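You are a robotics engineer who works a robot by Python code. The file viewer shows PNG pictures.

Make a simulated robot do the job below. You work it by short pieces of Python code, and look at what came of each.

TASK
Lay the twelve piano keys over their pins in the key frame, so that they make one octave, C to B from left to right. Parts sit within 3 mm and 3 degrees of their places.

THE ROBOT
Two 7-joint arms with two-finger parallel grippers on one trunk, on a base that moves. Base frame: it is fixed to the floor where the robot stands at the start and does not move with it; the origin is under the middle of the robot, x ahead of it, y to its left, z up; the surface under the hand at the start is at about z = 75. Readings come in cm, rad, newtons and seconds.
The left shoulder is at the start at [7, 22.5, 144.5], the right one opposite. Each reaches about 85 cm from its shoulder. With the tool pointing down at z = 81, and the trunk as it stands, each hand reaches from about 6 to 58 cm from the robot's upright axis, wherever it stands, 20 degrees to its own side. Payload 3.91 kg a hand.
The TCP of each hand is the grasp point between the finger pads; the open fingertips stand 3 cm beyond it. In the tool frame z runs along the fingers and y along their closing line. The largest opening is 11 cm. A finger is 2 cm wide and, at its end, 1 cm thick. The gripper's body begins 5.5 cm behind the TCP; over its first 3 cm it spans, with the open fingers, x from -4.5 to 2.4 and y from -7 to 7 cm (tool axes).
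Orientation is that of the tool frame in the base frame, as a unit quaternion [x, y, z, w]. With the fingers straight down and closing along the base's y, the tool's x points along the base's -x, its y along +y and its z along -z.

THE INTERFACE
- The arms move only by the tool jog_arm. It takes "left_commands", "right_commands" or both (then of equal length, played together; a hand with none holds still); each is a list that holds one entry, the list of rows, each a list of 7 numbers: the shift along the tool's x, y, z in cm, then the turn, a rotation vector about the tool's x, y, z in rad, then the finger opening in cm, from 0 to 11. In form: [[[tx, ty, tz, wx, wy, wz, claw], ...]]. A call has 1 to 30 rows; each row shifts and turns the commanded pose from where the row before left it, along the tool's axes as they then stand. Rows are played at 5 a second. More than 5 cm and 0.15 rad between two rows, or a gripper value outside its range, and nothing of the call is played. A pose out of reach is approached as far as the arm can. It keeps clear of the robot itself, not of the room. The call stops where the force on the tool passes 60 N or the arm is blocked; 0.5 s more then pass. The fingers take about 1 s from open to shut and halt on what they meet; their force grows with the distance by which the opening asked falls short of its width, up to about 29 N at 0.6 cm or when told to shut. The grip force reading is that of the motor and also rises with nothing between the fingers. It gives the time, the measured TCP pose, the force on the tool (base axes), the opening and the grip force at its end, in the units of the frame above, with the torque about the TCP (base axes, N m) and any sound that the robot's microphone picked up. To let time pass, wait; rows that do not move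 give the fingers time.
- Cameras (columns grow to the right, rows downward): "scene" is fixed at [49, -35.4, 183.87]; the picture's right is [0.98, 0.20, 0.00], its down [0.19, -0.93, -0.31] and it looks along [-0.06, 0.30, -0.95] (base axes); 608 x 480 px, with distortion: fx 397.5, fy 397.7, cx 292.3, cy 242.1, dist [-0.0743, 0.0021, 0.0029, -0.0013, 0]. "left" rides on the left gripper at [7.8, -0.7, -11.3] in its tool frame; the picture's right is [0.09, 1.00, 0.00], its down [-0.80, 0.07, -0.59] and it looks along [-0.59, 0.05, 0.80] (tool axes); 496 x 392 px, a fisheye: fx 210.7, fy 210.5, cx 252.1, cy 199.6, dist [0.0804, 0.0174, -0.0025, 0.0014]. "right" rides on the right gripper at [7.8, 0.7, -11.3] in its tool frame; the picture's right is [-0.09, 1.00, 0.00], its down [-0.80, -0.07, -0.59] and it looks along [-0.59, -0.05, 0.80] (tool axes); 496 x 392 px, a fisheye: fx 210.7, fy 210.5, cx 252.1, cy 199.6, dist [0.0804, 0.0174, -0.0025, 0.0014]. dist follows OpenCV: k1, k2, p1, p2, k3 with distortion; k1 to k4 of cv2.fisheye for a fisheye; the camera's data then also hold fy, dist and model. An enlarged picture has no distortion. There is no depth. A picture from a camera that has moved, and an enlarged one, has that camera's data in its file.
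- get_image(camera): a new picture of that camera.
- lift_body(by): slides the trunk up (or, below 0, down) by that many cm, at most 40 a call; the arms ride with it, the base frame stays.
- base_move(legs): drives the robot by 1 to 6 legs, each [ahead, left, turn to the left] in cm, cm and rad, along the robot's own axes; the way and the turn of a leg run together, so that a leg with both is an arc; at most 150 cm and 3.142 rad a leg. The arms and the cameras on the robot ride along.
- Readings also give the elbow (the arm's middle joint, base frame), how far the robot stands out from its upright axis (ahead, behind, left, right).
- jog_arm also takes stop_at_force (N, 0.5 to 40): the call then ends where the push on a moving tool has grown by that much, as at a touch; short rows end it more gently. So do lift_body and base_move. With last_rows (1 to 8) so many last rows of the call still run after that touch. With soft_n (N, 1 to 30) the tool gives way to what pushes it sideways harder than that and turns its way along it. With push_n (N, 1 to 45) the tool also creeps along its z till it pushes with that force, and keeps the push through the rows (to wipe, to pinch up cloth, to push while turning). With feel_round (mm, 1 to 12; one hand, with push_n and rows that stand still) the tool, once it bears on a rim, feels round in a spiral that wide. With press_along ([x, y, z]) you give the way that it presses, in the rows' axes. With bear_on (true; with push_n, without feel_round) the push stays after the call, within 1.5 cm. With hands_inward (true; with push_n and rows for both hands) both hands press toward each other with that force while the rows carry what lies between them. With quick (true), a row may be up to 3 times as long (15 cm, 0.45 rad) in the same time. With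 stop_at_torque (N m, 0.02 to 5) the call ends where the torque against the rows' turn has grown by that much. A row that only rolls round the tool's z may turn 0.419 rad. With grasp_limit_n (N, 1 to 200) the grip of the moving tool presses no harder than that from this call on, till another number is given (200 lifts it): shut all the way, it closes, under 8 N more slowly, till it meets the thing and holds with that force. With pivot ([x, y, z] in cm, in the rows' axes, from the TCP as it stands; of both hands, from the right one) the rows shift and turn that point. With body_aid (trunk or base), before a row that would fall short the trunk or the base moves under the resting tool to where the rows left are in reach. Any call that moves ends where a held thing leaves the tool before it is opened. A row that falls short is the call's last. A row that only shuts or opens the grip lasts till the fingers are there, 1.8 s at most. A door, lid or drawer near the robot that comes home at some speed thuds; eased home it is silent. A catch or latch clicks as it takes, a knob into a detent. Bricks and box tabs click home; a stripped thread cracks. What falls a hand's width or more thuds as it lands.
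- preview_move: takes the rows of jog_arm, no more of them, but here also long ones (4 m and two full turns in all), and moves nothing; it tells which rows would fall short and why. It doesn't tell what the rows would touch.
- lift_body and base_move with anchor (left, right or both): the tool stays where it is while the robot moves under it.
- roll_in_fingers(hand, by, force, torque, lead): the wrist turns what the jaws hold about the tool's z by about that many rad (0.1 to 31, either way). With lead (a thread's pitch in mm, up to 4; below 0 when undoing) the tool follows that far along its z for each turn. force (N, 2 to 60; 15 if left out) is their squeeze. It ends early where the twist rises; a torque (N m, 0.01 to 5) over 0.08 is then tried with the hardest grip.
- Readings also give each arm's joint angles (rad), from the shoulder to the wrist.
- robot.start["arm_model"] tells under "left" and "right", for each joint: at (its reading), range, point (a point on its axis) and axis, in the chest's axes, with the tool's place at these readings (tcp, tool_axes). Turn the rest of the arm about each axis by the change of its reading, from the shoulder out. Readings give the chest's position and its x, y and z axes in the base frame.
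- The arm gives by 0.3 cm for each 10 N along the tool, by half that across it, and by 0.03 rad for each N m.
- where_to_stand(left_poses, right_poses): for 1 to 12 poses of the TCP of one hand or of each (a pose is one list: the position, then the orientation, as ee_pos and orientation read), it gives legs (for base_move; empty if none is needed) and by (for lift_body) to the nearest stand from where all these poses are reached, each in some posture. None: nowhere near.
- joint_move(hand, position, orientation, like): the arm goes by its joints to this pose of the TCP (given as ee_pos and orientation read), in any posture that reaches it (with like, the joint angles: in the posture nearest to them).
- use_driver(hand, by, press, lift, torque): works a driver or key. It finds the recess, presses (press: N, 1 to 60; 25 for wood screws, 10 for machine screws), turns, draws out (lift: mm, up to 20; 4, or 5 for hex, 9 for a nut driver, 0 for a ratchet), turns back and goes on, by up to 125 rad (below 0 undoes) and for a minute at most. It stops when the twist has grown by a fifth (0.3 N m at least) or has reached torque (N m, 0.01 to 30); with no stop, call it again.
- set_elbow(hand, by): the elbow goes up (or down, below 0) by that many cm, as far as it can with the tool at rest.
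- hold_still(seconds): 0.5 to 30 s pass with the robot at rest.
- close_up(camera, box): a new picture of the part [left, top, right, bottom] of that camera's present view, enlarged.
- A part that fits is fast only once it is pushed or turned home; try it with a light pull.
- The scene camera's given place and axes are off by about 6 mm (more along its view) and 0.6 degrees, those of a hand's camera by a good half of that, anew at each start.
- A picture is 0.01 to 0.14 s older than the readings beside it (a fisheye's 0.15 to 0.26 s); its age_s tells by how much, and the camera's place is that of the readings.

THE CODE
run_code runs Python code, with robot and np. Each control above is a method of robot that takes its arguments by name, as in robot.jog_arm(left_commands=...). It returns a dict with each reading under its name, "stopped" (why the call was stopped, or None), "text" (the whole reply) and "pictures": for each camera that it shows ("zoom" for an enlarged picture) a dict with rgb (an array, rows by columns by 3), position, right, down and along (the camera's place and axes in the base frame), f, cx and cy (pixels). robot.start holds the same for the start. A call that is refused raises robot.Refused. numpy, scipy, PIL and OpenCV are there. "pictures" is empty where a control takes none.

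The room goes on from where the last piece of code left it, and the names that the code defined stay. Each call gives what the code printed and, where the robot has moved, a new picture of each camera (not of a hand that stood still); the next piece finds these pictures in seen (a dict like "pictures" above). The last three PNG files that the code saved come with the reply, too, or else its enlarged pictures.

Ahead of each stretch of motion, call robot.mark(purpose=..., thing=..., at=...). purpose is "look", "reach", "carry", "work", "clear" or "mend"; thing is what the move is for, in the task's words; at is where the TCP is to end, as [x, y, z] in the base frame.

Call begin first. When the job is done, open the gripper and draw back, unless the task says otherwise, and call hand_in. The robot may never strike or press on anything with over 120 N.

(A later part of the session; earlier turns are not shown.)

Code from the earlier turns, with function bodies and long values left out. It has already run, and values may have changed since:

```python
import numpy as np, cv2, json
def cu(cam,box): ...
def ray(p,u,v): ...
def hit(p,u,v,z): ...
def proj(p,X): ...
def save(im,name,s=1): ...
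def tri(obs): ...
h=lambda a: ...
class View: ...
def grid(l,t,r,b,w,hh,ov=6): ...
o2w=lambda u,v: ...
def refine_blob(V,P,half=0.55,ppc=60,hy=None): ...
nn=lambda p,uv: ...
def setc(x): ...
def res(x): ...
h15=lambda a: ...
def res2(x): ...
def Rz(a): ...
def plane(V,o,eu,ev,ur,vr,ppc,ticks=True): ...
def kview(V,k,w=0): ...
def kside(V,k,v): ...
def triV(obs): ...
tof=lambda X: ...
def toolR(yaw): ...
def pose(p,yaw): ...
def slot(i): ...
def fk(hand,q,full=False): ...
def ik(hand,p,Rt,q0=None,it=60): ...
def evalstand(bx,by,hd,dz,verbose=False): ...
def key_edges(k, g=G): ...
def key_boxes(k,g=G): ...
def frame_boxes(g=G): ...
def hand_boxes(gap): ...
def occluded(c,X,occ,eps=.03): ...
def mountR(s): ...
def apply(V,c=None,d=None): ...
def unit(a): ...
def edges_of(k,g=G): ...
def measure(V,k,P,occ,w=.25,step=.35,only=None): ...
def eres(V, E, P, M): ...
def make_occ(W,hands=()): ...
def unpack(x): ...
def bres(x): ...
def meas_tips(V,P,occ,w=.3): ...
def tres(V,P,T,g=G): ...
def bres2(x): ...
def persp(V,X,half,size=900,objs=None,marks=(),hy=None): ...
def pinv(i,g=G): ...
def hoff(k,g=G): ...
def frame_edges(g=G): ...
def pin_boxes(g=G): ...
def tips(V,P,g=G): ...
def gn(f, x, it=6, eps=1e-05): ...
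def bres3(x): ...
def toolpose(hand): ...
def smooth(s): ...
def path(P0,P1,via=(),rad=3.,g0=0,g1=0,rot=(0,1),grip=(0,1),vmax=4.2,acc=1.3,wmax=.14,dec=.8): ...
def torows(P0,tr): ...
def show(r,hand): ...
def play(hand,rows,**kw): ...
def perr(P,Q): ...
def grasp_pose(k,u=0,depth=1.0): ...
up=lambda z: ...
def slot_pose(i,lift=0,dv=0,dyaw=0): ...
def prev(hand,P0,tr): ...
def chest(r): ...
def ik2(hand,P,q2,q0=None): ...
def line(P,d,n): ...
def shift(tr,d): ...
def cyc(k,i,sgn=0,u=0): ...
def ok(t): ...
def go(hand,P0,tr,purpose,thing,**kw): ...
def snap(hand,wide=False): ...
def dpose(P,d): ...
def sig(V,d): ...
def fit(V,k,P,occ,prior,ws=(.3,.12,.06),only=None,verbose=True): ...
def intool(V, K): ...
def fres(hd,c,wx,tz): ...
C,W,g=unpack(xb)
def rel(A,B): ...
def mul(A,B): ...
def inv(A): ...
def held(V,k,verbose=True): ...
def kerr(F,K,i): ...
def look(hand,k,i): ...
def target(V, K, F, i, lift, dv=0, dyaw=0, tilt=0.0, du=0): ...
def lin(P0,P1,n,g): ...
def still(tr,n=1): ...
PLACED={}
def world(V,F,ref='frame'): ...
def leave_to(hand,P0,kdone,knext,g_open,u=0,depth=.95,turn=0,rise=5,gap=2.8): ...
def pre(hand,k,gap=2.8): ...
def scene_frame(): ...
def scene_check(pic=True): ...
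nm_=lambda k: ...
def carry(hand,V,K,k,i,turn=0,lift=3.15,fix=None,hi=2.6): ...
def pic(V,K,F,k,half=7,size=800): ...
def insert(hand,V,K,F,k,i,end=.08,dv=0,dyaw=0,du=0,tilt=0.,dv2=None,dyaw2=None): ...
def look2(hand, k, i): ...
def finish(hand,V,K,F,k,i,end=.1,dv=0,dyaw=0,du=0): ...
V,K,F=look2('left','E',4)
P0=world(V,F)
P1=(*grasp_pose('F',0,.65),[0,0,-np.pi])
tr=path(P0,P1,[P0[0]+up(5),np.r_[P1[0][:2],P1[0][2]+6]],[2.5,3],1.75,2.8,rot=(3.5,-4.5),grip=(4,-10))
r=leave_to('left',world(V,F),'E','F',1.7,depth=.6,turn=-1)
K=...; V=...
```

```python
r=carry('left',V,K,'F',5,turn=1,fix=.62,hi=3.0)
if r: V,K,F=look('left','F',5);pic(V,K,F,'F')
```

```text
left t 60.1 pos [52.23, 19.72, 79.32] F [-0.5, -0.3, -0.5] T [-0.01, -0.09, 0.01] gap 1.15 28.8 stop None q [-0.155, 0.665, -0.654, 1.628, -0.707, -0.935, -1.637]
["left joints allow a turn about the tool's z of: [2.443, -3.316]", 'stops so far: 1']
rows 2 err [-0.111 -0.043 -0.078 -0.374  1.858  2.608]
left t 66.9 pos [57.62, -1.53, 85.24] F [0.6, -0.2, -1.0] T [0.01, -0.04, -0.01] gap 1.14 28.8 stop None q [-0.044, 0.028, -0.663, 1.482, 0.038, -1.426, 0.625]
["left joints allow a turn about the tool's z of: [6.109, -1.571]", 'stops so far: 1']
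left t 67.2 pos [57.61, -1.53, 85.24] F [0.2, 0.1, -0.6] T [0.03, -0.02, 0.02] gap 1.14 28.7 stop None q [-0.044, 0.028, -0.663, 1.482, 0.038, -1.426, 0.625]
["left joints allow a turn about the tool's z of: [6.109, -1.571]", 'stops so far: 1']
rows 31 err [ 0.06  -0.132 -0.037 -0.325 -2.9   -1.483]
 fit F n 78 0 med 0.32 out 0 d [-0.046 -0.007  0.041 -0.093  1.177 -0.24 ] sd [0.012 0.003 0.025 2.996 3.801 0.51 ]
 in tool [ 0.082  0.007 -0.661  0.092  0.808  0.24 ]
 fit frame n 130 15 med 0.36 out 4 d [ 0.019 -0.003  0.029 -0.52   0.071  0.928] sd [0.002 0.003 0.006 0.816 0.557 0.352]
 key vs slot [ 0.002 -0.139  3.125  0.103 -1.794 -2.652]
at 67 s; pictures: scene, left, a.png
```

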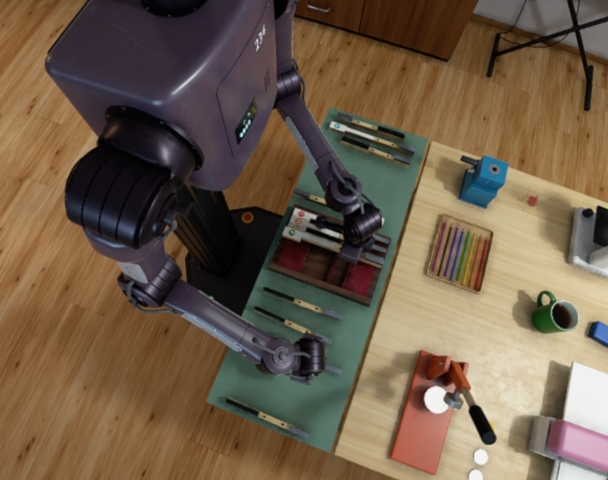

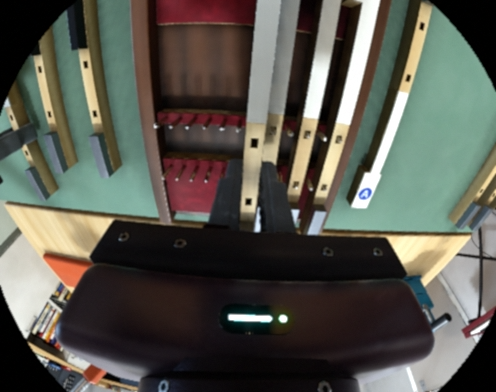

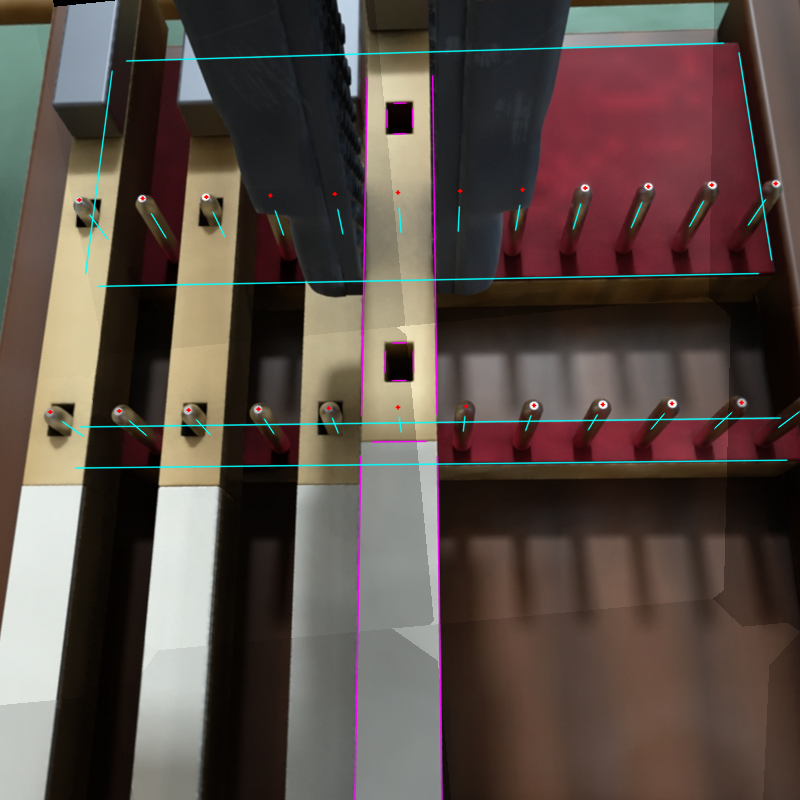

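```python
r=insert('left',V,K,F,'F',5,end=2.25,dv=-.07,dyaw=.001)
V,K,F=look2('left','F',5);pic(V,K,F,'F')
```

```text
left t 68.2 pos [57.7, -1.44, 84.58] F [0.4, 1.2, -0.5] T [0.04, 0.01, -0.02] gap 1.14 28.8 stop None q [-0.037, 0.023, -0.663, 1.449, 0.044, -1.405, 0.628]
["left joints allow a turn about the tool's z of: [6.109, -1.396]", 'stops so far: 1']
rows 4 err [0.067 0.141 0.08  1.193 0.755 4.27 ]
 fit F n 63 0 med 0.17 out 0 d [-0.     0.002 -0.004 -0.005 -0.027  0.461] sd [0.008 0.004 0.01  0.5   0.498 0.5  ]
 fit frame n 112 14 med 0.28 out 1 d [ 0.021  0.175  0.026 -1.089 -1.865  0.128] sd [0.003 0.002 0.006 0.803 0.673 0.362]
 key vs slot [ 0.07  -0.104  2.329  1.87   0.865  6.53 ]
at 68 s; pictures: scene, left, a.png
```

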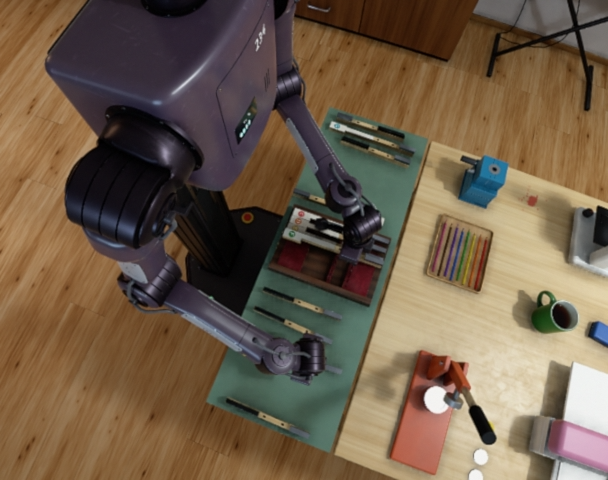

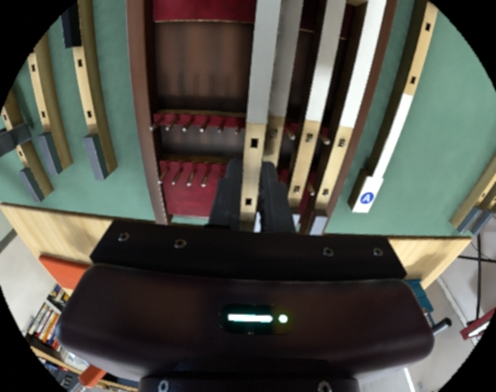

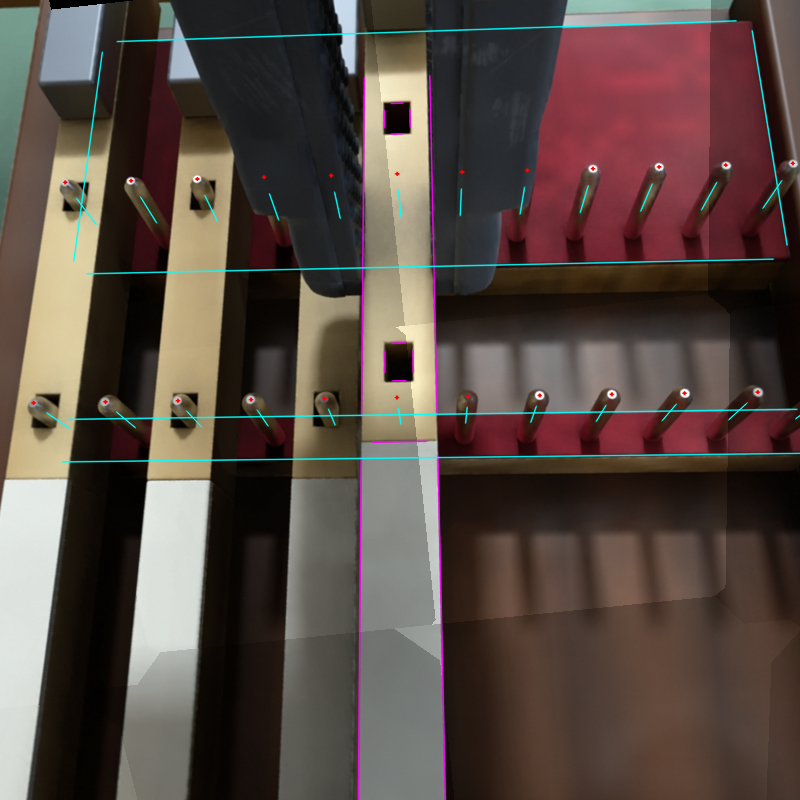

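```python
r=finish('left',V,K,F,'F',5,end=.8,dv=.02,dyaw=.003)
V,K,F=look2('left','F',5);pic(V,K,F,'F')
```

```text
left t 69.4 pos [57.58, -1.29, 82.76] F [1.3, 0.9, -0.9] T [0.01, -0.03, -0.02] gap 1.14 29.0 stop None q [-0.033, 0.017, -0.661, 1.396, 0.044, -1.358, 0.627]
["left joints allow a turn about the tool's z of: [6.109, -1.222]", 'stops so far: 1']
rows 5 err [-0.095 -0.345 -0.102  0.878 -1.042  3.508]
 fit F n 63 0 med 0.17 out 0 d [-0.001  0.003 -0.002 -0.004 -0.008  0.331] sd [0.008 0.004 0.01  0.5   0.498 0.499]
 fit frame n 102 13 med 0.28 out 0 d [ 0.039 -0.112 -0.066 -0.317 -2.577  0.956] sd [0.003 0.002 0.005 0.79  0.672 0.407]
 key vs slot [-0.108 -0.032  0.792  1.983  0.553  5.548]
at 69 s; pictures: scene, left, a.png
```

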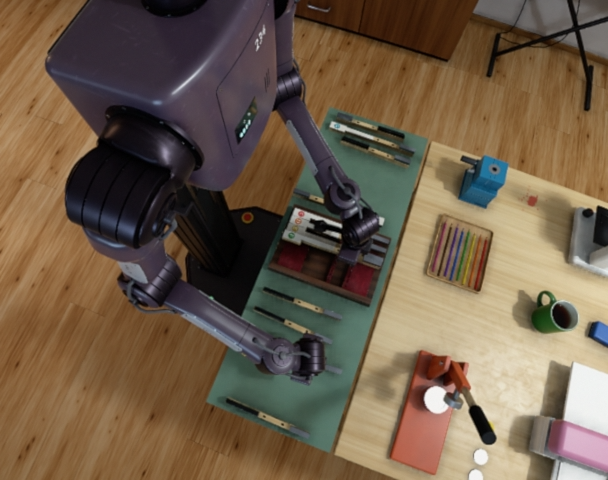

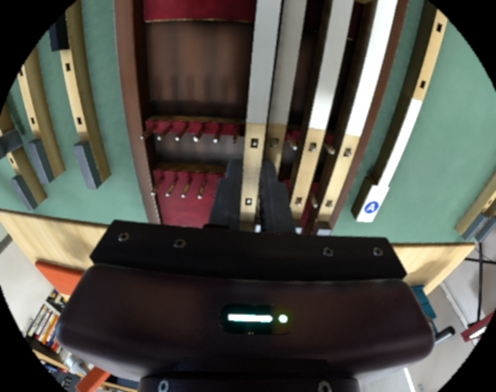

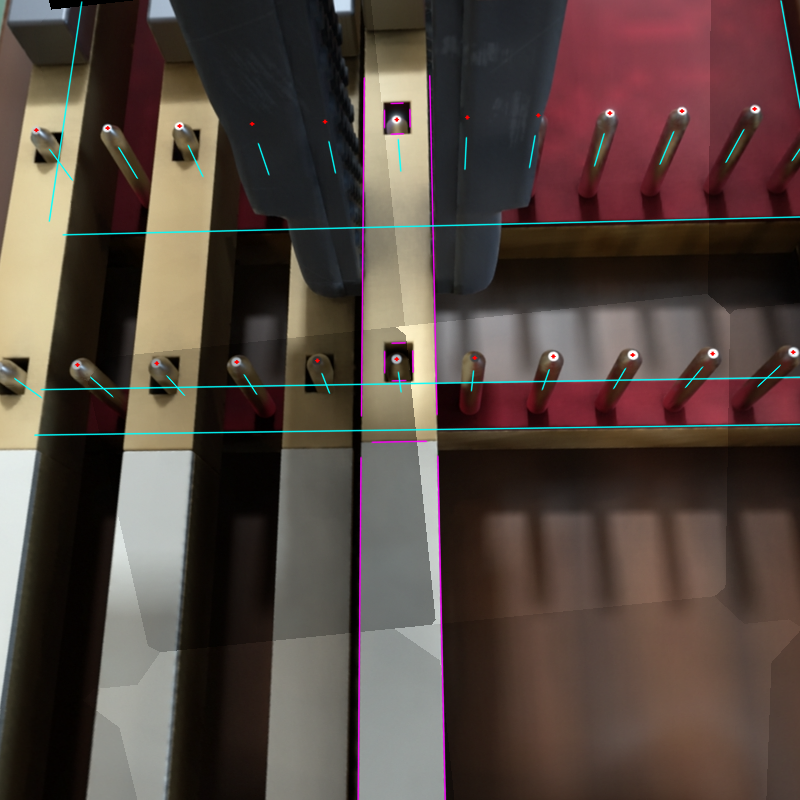

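```python
r=finish('left',V,K,F,'F',5,end=.75,dv=.035,dyaw=.001,du=-.05)
V,K,F=look2('left','F',5);pic(V,K,F,'F')
```

```text
left t 70.2 pos [57.68, -1.48, 83.08] F [-0.8, 0.7, -0.1] T [-0.02, -0.03, 0.01] gap 1.14 28.5 stop None q [-0.03, 0.016, -0.66, 1.395, 0.038, -1.361, 0.621]
["left joints allow a turn about the tool's z of: [6.109, -1.222]", 'stops so far: 1']
rows 3 err [ 0.013  0.111  0.028  0.246  0.454 -4.404]
 fit F n 63 0 med 0.21 out 0 d [-0.001  0.003 -0.002 -0.003  0.002  0.127] sd [0.008 0.003 0.01  0.5   0.498 0.496]
 fit frame n 104 13 med 0.29 out 1 d [ 0.019  0.058 -0.01  -1.386 -2.447  0.977] sd [0.003 0.002 0.006 0.793 0.682 0.412]
 key vs slot [-0.019 -0.027  0.723  3.29   0.885 -3.631]
at 70 s; pictures: scene, a.png
```

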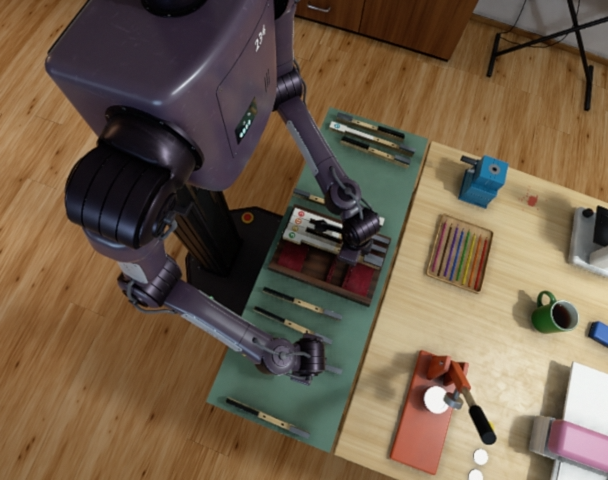

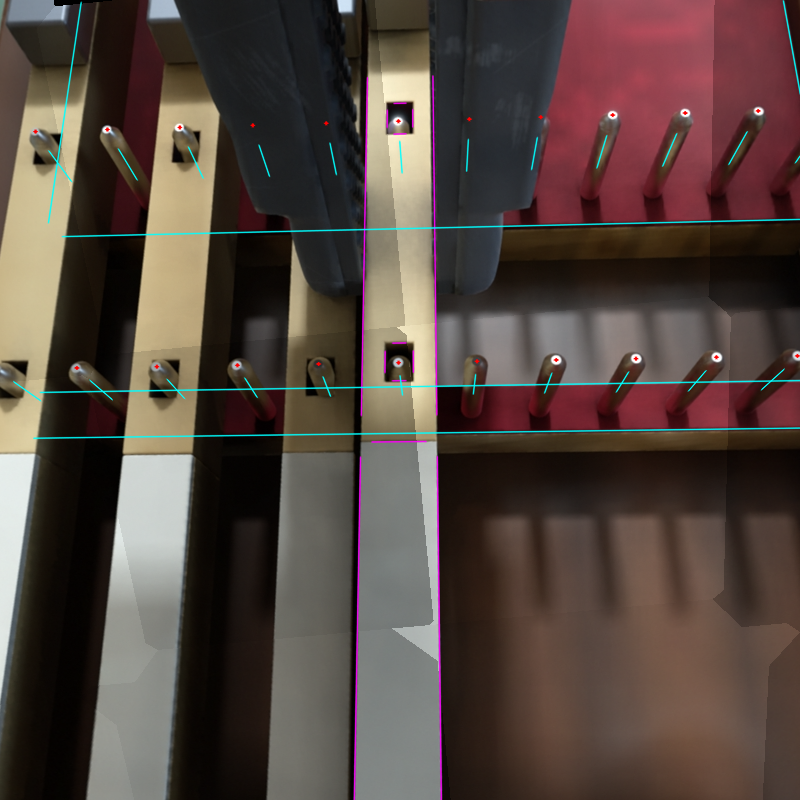

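```python
W['F']=slot_pose(5);PLACED[5]='F'
r=leave_to('left',world(V,F),'F','G',1.7,depth=.85)
if r:
    V,K=pre('left','G')
    _=scene_check()
```

```text
left t 71.2 pos [57.63, -1.35, 82.85] F [0.4, 1.2, -0.2] T [0.0, 0.0, 0.0] gap 1.72 0.1 stop None q [-0.026, 0.014, -0.66, 1.389, 0.037, -1.36, 0.621]
["left joints allow a turn about the tool's z of: [6.109, -1.222]", 'stops so far: 1']
rows 1 err [ 0.19  -0.014 -0.081  1.839 -0.81   1.267]
left t 75.4 pos [64.1, 37.69, 79.07] F [0.4, -0.4, 0.0] T [-0.02, 0.0, -0.01] gap 2.64 0.1 stop None q [-0.108, 0.073, 0.503, 1.306, -0.365, -1.222, -0.161]
["left joints allow a turn about the tool's z of: [4.538, -2.094]", 'stops so far: 1']
rows 17 err [ 0.303  0.105 -0.142 -4.233 -2.256  6.02 ]
 fit G n 99 0 med 0.35 out 2 d [ 0.162  0.055 -0.182 -0.095 -1.032  2.056] sd [0.012 0.002 0.026 1.999 1.815 0.378]
 tips in key [ 0.145  0.043 -0.81  -4.1   -1.288  3.966]
frame moved [ 0.014  0.    -1.264]
C C u v yaw [ 0.049  0.017 -0.999] front v 0.035 back v 0.008
D D u v yaw [0.01  0.029 0.072] front v 0.028 back v 0.03
E E u v yaw [-0.005  0.025 -1.98 ] front v 0.061 back v 0.007
F F u v yaw [ 0.043 -0.006 -3.905] front v 0.064 back v -0.043
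at 75 s; pictures: scene, left, a.png, b.png
```

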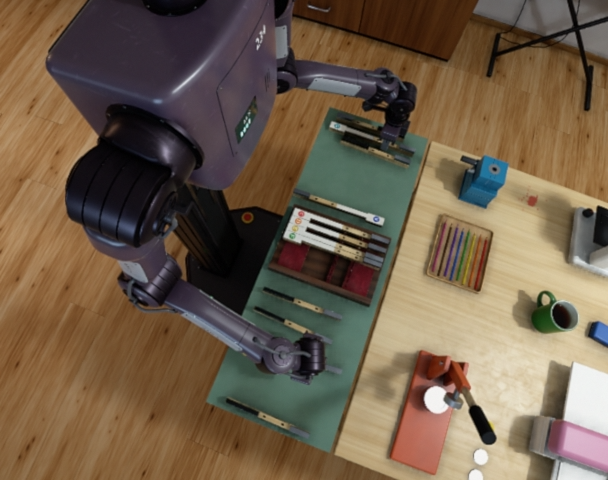

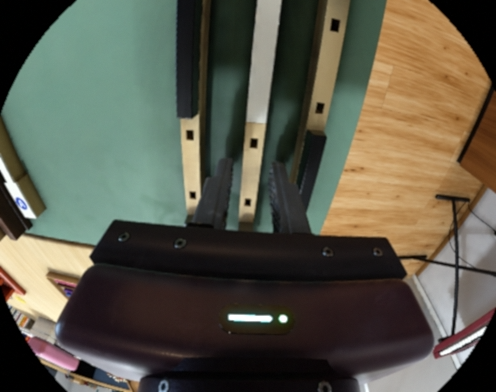

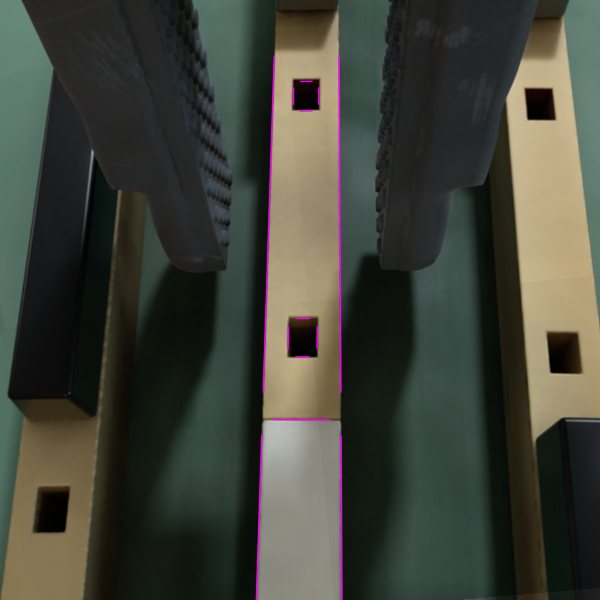

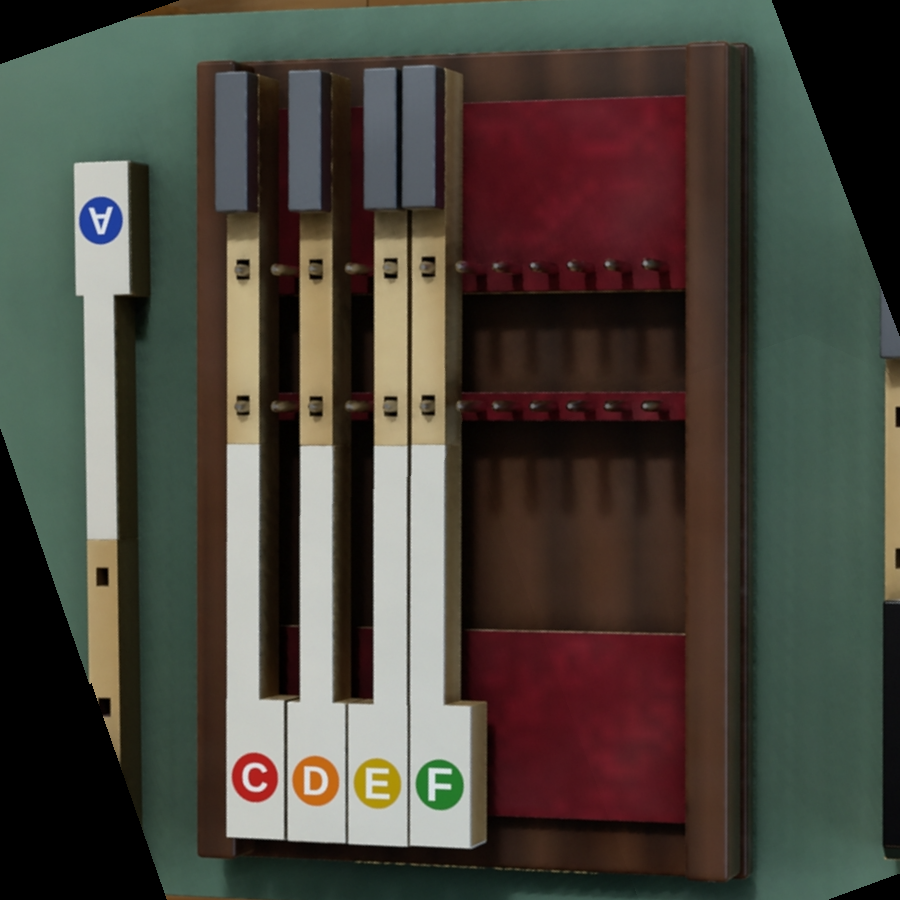

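```python
r=carry('left',V,K,'G',7)
if r: V,K,F=look('left','G',7);pic(V,K,F,'G')
```

```text
left t 76.2 pos [64.09, 37.68, 79.11] F [-0.4, -0.1, 0.7] T [0.01, -0.01, -0.01] gap 1.19 28.3 stop None q [-0.11, 0.073, 0.501, 1.307, -0.37, -1.222, -0.164]
["left joints allow a turn about the tool's z of: [4.538, -2.094]", 'stops so far: 1']
rows 1 err [ 0.074 -0.037 -0.156 -0.248 -1.791 -8.215]
left t 80.7 pos [56.83, -3.73, 84.89] F [0.1, 1.1, -0.5] T [0.02, 0.0, 0.03] gap 1.18 29.0 stop None q [-0.01, -0.002, -0.726, 1.426, 0.082, -1.414, 0.637]
["left joints allow a turn about the tool's z of: [6.109, -1.222]", 'stops so far: 1']
rows 19 err [-0.365  0.189 -0.285  2.002 -2.276 -8.388]
 fit G n 77 0 med 0.28 out 0 d [-0.021 -0.004  0.097 -0.074 -2.234 -0.776] sd [0.012 0.003 0.024 2.996 3.678 0.511]
 in tool [ 0.168  0.004 -0.907  0.075  0.946  0.776]
 fit frame n 78 12 med 0.28 out 3 d [-0.028  0.226 -0.162  0.101 -1.014  1.794] sd [0.003 0.002 0.007 0.908 0.827 0.414]
 key vs slot [ -0.352  -0.034   3.125   1.81   -3.497 -10.961]
at 81 s; pictures: scene, left, a.png
```

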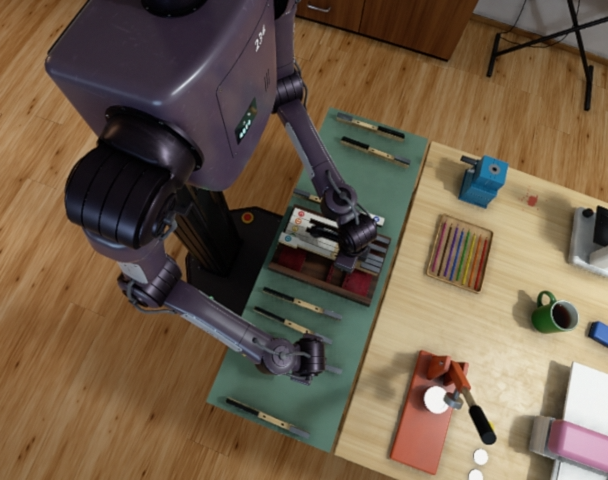

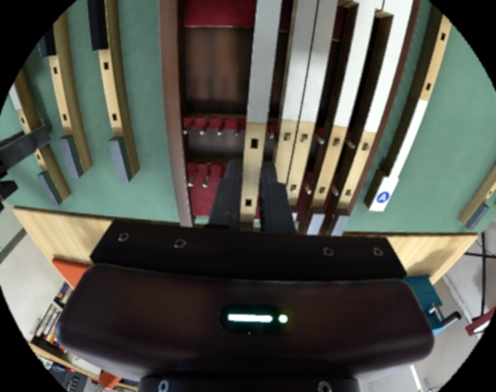

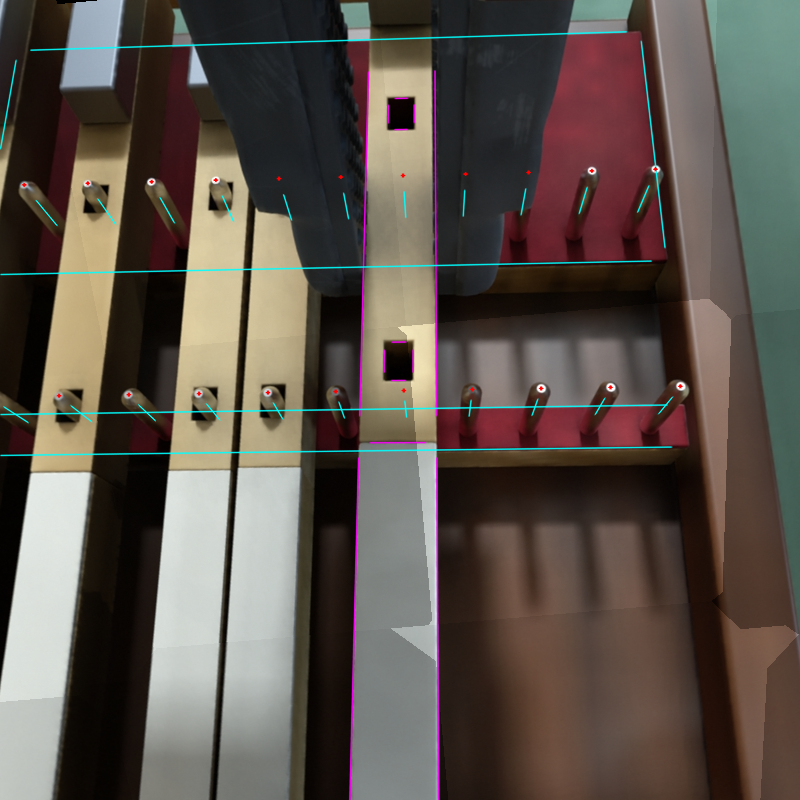

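```python
r=insert('left',V,K,F,'G',7,end=.9,dv=-.01,dyaw=-.002,du=-.04)
V,K,F=look2('left','G',7);pic(V,K,F,'G')
```

```text
left t 82.3 pos [57.41, -4.03, 82.56] F [-0.7, -1.3, -0.4] T [-0.04, 0.01, -0.02] gap 1.18 28.5 stop None q [0.01, -0.028, -0.71, 1.326, 0.08, -1.347, 0.637]
["left joints allow a turn about the tool's z of: [6.109, -0.873]", 'stops so far: 1']
rows 7 err [ 0.166 -0.192 -0.01  -1.131  1.745  3.292]
 fit G n 61 0 med 0.23 out 0 d [-0.001 -0.002 -0.002 -0.002  0.011 -0.202] sd [0.008 0.004 0.01  0.5   0.498 0.532]
 fit frame n 67 11 med 0.34 out 6 d [ 0.145 -0.028 -0.103 -2.148 -0.826  0.987] sd [0.004 0.003 0.006 0.917 0.866 0.544]
 key vs slot [-0.05   0.042  0.824  2.937 -1.927  1.895]
at 82 s; pictures: scene, left, a.png
```

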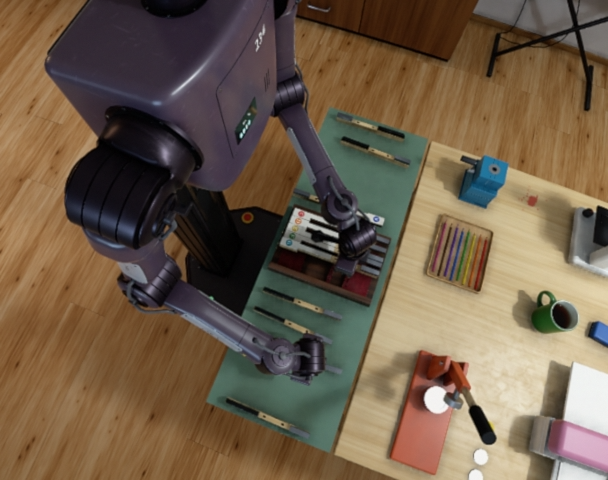

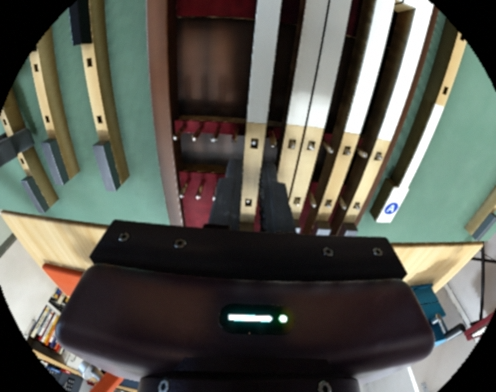

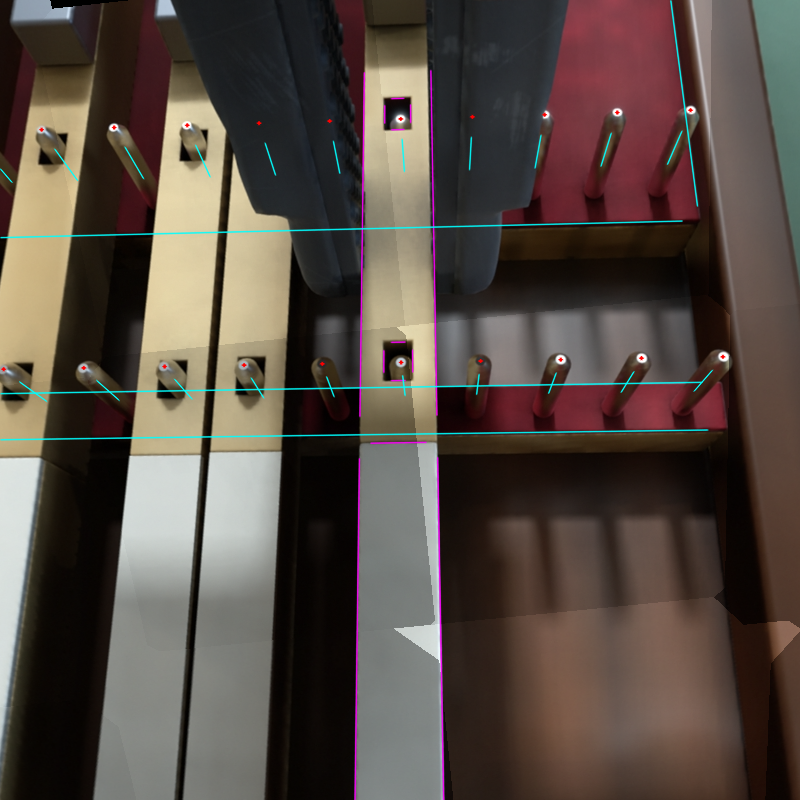

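```python
r=finish('left',V,K,F,'G',7,end=.1,dv=.03,dyaw=.0015,du=-.03)
V,K,F=look2('left','G',7);pic(V,K,F,'G');e=kerr(F,K,7)
if not r['stopped'] and e[2]<.3 and abs(e[1]-.018*e[5])<.09:
    W['G']=slot_pose(7);PLACED[7]='G'
    r=leave_to('left',world(V,F),'G','A',1.55,depth=.85,turn=-1)
    if r:
        V,K=pre('left','A')
        _=scene_check()
```

```text
left t 83.1 pos [57.39, -3.95, 81.91] F [-0.2, -0.8, -0.6] T [-0.04, -0.02, -0.01] gap 1.18 29.2 stop None q [0.017, -0.035, -0.712, 1.295, 0.082, -1.328, 0.639]
["left joints allow a turn about the tool's z of: [6.109, -0.873]", 'stops so far: 1']
rows 3 err [ 0.053  0.11   0.046  2.8   -1.24  -0.381]
 fit G n 61 0 med 0.21 out 0 d [-0.002 -0.002 -0.002 -0.003  0.005 -0.336] sd [0.008 0.004 0.01  0.5   0.498 0.535]
 fit frame n 62 13 med 0.29 out 7 d [ 0.163  0.083 -0.073  0.551 -1.792 -0.652] sd [0.003 0.002 0.006 0.848 0.841 0.512]
 key vs slot [ 0.012  0.039  0.122  3.039 -2.207  2.623]
left t 84.2 pos [57.32, -3.93, 82.05] F [-0.6, -0.7, 0.1] T [0.01, 0.0, -0.02] gap 1.56 0.1 stop None q [0.016, -0.033, -0.712, 1.297, 0.082, -1.328, 0.639]
["left joints allow a turn about the tool's z of: [6.109, -0.873]", 'stops so far: 1']
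rows 1 err [-0.081 -0.041 -0.138  1.188  1.265  1.449]
left t 90.3 pos [48.91, 14.18, 79.1] F [-0.6, 0.3, -0.5] T [0.01, 0.0, 0.0] gap 2.65 0.1 stop None q [0.108, 0.682, -1.101, 1.632, -0.681, -0.93, -1.37]
["left joints allow a turn about the tool's z of: [2.618, -4.014]", 'stops so far: 1']
rows 30 err [ 0.118  0.041  0.024 -2.368 -0.148  0.551]
 fit A n 101 0 med 0.24 out 4 d [-0.023  0.078 -0.167 -0.11  -1.103  4.208] sd [0.013 0.003 0.029 1.999 1.859 0.36 ]
 tips in key [-0.097 -0.11  -0.659  2.481  1.211 -3.658]
frame moved [ 0.017  0.    -1.487]
C C u v yaw [ 0.049  0.017 -1.006] front v 0.035 back v 0.008
D D u v yaw [0.01  0.029 0.098] front v 0.027 back v 0.03
E E u v yaw [-0.005  0.029 -1.567] front v 0.058 back v 0.014
F F u v yaw [ 0.032  0.037 -0.573] front v 0.047 back v 0.031
G G u v yaw [-0.013  0.032  2.665] front v -0.016 back v 0.057
at 90 s; pictures: scene, left, a.png, b.png
```

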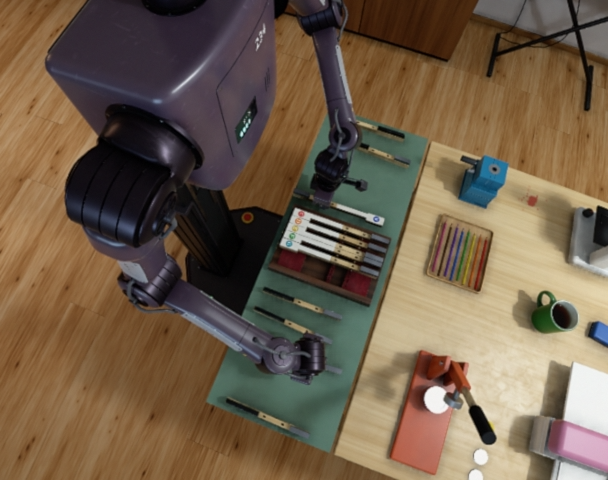

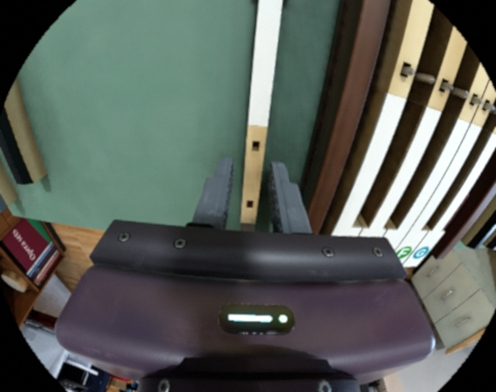

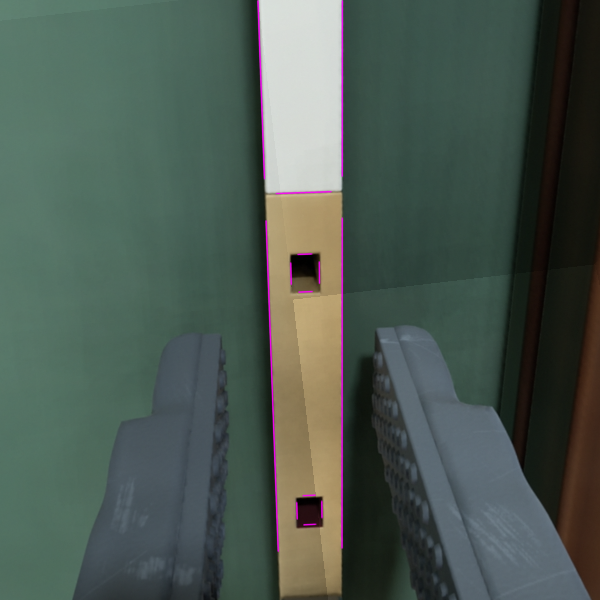

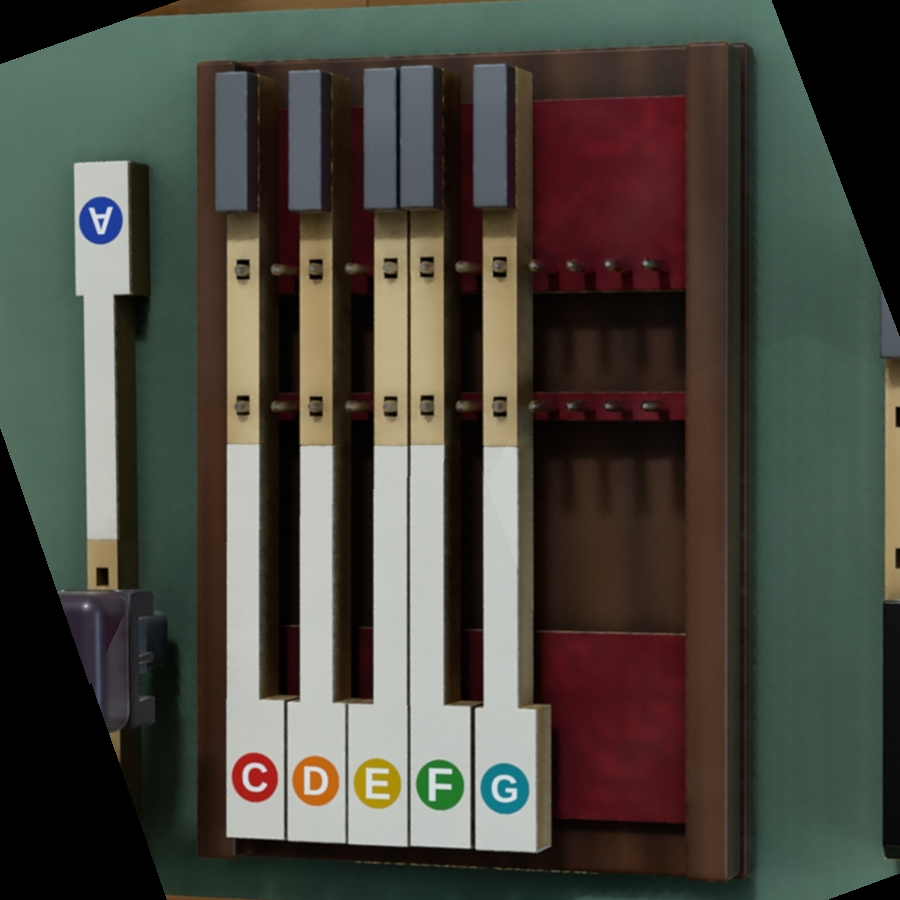

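```python
r=carry('left',V,K,'A',9,turn=1,hi=3.0)
if r: V,K,F=look('left','A',9);pic(V,K,F,'A')
```

```text
left t 91.1 pos [48.88, 14.22, 79.08] F [-0.1, 0.5, 2.1] T [0.03, 0.06, 0.0] gap 1.19 29.6 stop None q [0.106, 0.684, -1.101, 1.632, -0.679, -0.929, -1.37]
["left joints allow a turn about the tool's z of: [2.618, -4.014]", 'stops so far: 1']
rows 1 err [-0.005 -0.043 -0.194 -0.152  1.506  3.984]
left t 97.2 pos [56.6, -6.66, 85.06] F [0.4, 0.2, -0.9] T [0.03, -0.01, 0.02] gap 1.18 29.1 stop None q [0.061, -0.03, -0.77, 1.353, -0.112, -1.415, 0.881]
["left joints allow a turn about the tool's z of: [6.283, -1.222]", 'stops so far: 1']
left t 97.5 pos [56.62, -6.71, 85.1] F [1.4, -0.3, -0.3] T [0.0, 0.03, 0.03] gap 1.18 29.0 stop None q [0.061, -0.03, -0.77, 1.354, -0.112, -1.415, 0.881]
["left joints allow a turn about the tool's z of: [6.283, -1.222]", 'stops so far: 1']
rows 31 err [ 0.034 -0.093 -0.044  4.046 -4.826  0.517]
 fit A n 79 0 med 0.3 out 0 d [-0.039 -0.006  0.277 -0.052 -5.497 -2.352] sd [0.012 0.003 0.024 2.996 3.603 0.496]
 in tool [-0.066  0.006 -0.936  0.05   6.708  2.352]
 fit frame n 34 9 med 0.35 out 4 d [ 0.062 -0.02   0.116 -0.48  -3.278 -0.926] sd [0.004 0.005 0.009 1.455 1.185 0.649]
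 key vs slot [-0.035 -0.073  3.265  4.483 -7.038 -0.929]
at 98 s; pictures: scene, left, a.png
```

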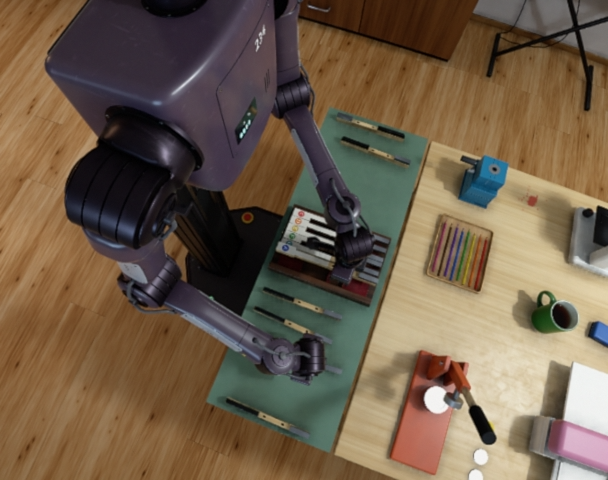

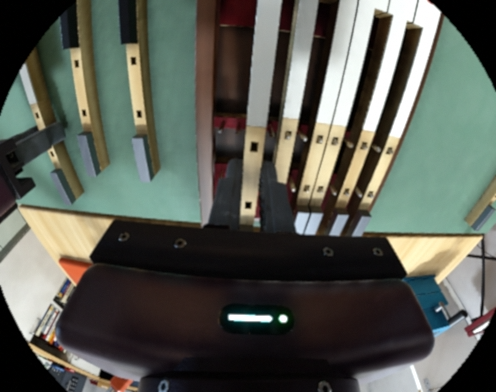

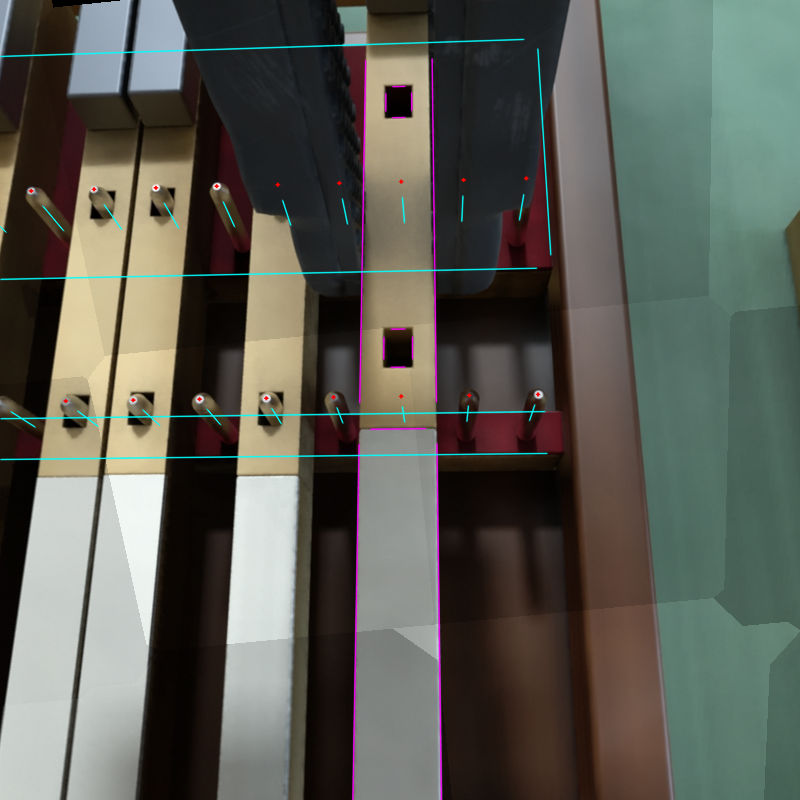

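```python
r=insert('left',V,K,F,'A',9,end=.95,dv=-.02,dyaw=.000,du=-.02,tilt=.5)
V,K,F=look2('left','A',9);pic(V,K,F,'A')
```

```text
left t 99.4 pos [56.45, -6.56, 82.7] F [-0.8, -0.6, -0.6] T [-0.03, -0.01, -0.02] gap 1.18 29.0 stop None q [0.075, -0.045, -0.761, 1.262, -0.11, -1.349, 0.871]
["left joints allow a turn about the tool's z of: [6.109, -0.873]", 'stops so far: 1']
rows 7 err [-0.091  0.116 -0.184 -2.711  7.485  0.983]
 fit A n 63 0 med 0.24 out 0 d [-0.003 -0.001 -0.002 -0.002  0.012  0.146] sd [0.008 0.004 0.01  0.5   0.498 0.498]
 fit frame n 19 7 med 0.6 out 4 d [ 0.04   0.032 -0.089 -1.051 -1.576 -0.065] sd [0.007 0.005 0.012 1.569 1.44  0.836]
 key vs slot [-0.116  0.036  0.966  0.098  2.274  0.276]
at 99 s; pictures: scene, left, a.png
```

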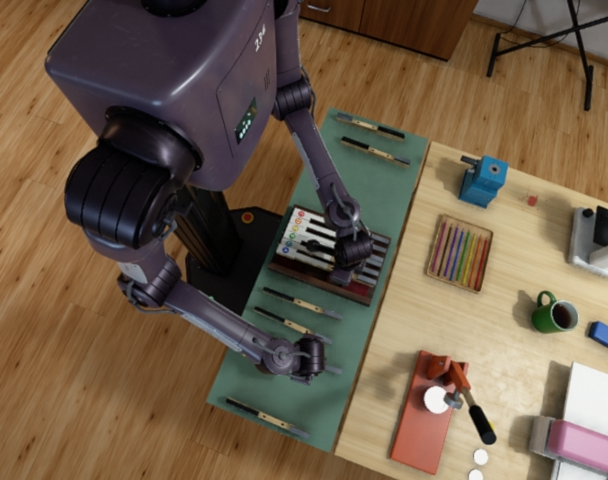

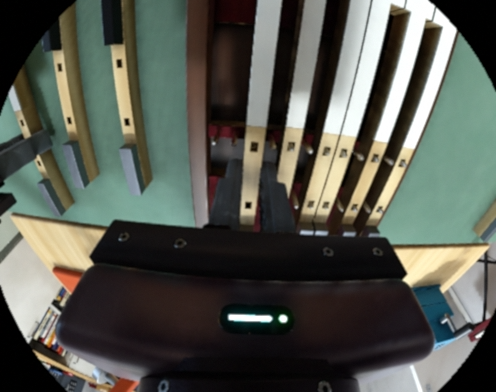

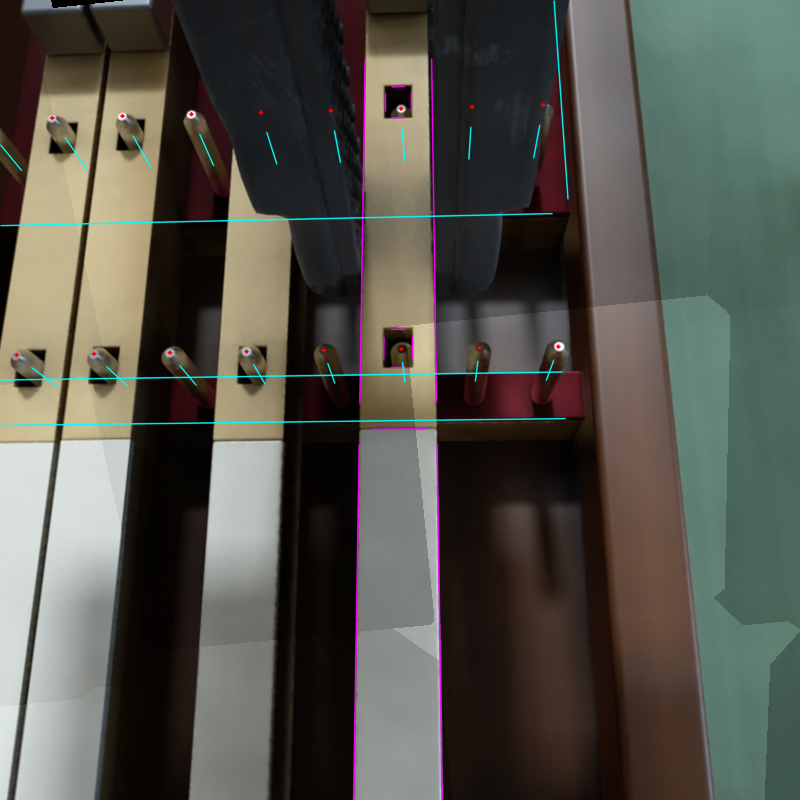

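```python
def leave_to(hand,P0,kdone,knext,g_open,u=0,depth=.95,turn=0,rise=5,gap=2.8):
    r=go(hand,P0,[(P0[0],P0[1],g_open)],'clear',nm_(kdone))
    if r is None or r['stopped'] or r[hand+'_finger_gap']<g_open-.15: print('check');return None
    P1=grasp_pose(knext,u,depth)
    if turn: P1=(*P1,[0,0,turn*np.pi])
    z=P0[0][2]+rise
    tr=path(P0,P1,[P0[0]+up(rise),np.r_[P1[0][:2],max(z-1.5,P1[0][2]+6)]],[2.5,3],g_open,gap,rot=(3.5,-4.5),grip=(4,-10),wmax=.146)
    return go(hand,P0,still(tr,2),'reach',nm_(knext))
r=finish('left',V,K,F,'A',9,end=.15,dv=.03,dyaw=.0003,du=-.06)
V,K,F=look2('left','A',9);pic(V,K,F,'A');e=kerr(F,K,9)
if not r['stopped'] and e[2]<.35 and abs(e[1]-.018*e[5])<.09:
    W['A']=slot_pose(9);PLACED[9]='A'
    r=leave_to('left',world(V,F),'A','k4',1.52,depth=.55)
    if r:
        V,K=pre('left','k4')
        _=scene_check()
```

```text
left t 100.4 pos [56.61, -6.7, 81.94] F [0.5, 0.3, -1.6] T [-0.01, -0.03, 0.0] gap 1.18 29.2 stop None q [0.084, -0.051, -0.764, 1.227, -0.106, -1.323, 0.871]
["left joints allow a turn about the tool's z of: [6.109, -0.873]", 'stops so far: 1']
rows 4 err [-0.008 -0.062  0.036  0.658 -2.429 -1.179]
 fit A n 63 0 med 0.23 out 0 d [-0.003 -0.001 -0.002 -0.003  0.007  0.261] sd [0.008 0.004 0.01  0.5   0.498 0.505]
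 fit frame n 17 9 med 0.53 out 4 d [ 0.011 -0.038  0.031 -0.304 -3.438  0.523] sd [0.006 0.004 0.009 1.378 1.394 0.727]
 key vs slot [-0.033  0.041  0.068  0.007  1.704 -1.354]
left t 101.5 pos [56.64, -6.69, 81.9] F [-0.1, 0.9, 0.2] T [0.01, 0.03, -0.01] gap 1.56 0.1 stop None q [0.086, -0.052, -0.764, 1.223, -0.105, -1.323, 0.871]
["left joints allow a turn about the tool's z of: [6.109, -0.873]", 'stops so far: 1']
rows 1 err [ 0.022 -0.015 -0.002  1.204 -2.781  0.424]
left t 105.8 pos [62.82, 33.67, 79.32] F [-0.9, -0.9, 0.5] T [-0.03, -0.03, 0.0] gap 2.76 0.0 stop None q [-0.19, 0.162, 0.319, 1.374, -0.581, -1.176, 0.222]
["left joints allow a turn about the tool's z of: [4.712, -2.094]", 'stops so far: 1']
rows 18 err [ 0.058  0.173 -0.064  0.056 -1.602  4.155]
 fit k4 n 76 0 med 1.48 out 30 d [ 0.148  0.077 -0.032 -0.078 -1.02  -7.497] sd [0.024 0.003 0.042 2.    1.973 0.535]
 tips in key [-0.093  0.098 -0.582  0.202 -0.579 11.652]
frame moved [ 0.019  0.    -1.495]
C C u v yaw [ 0.049  0.017 -1.006] front v 0.035 back v 0.008
D D u v yaw [0.01  0.029 0.08 ] front v 0.028 back v 0.03
E E u v yaw [-0.005  0.029 -1.567] front v 0.058 back v 0.015
F F u v yaw [ 0.032  0.036 -0.739] front v 0.049 back v 0.029
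G G u v yaw [-0.01   0.041 -0.092] front v 0.042 back v 0.04
A A u v yaw [-0.02   0.039  0.014] front v 0.039 back v 0.039
at 106 s; pictures: scene, left, a.png, b.png
```

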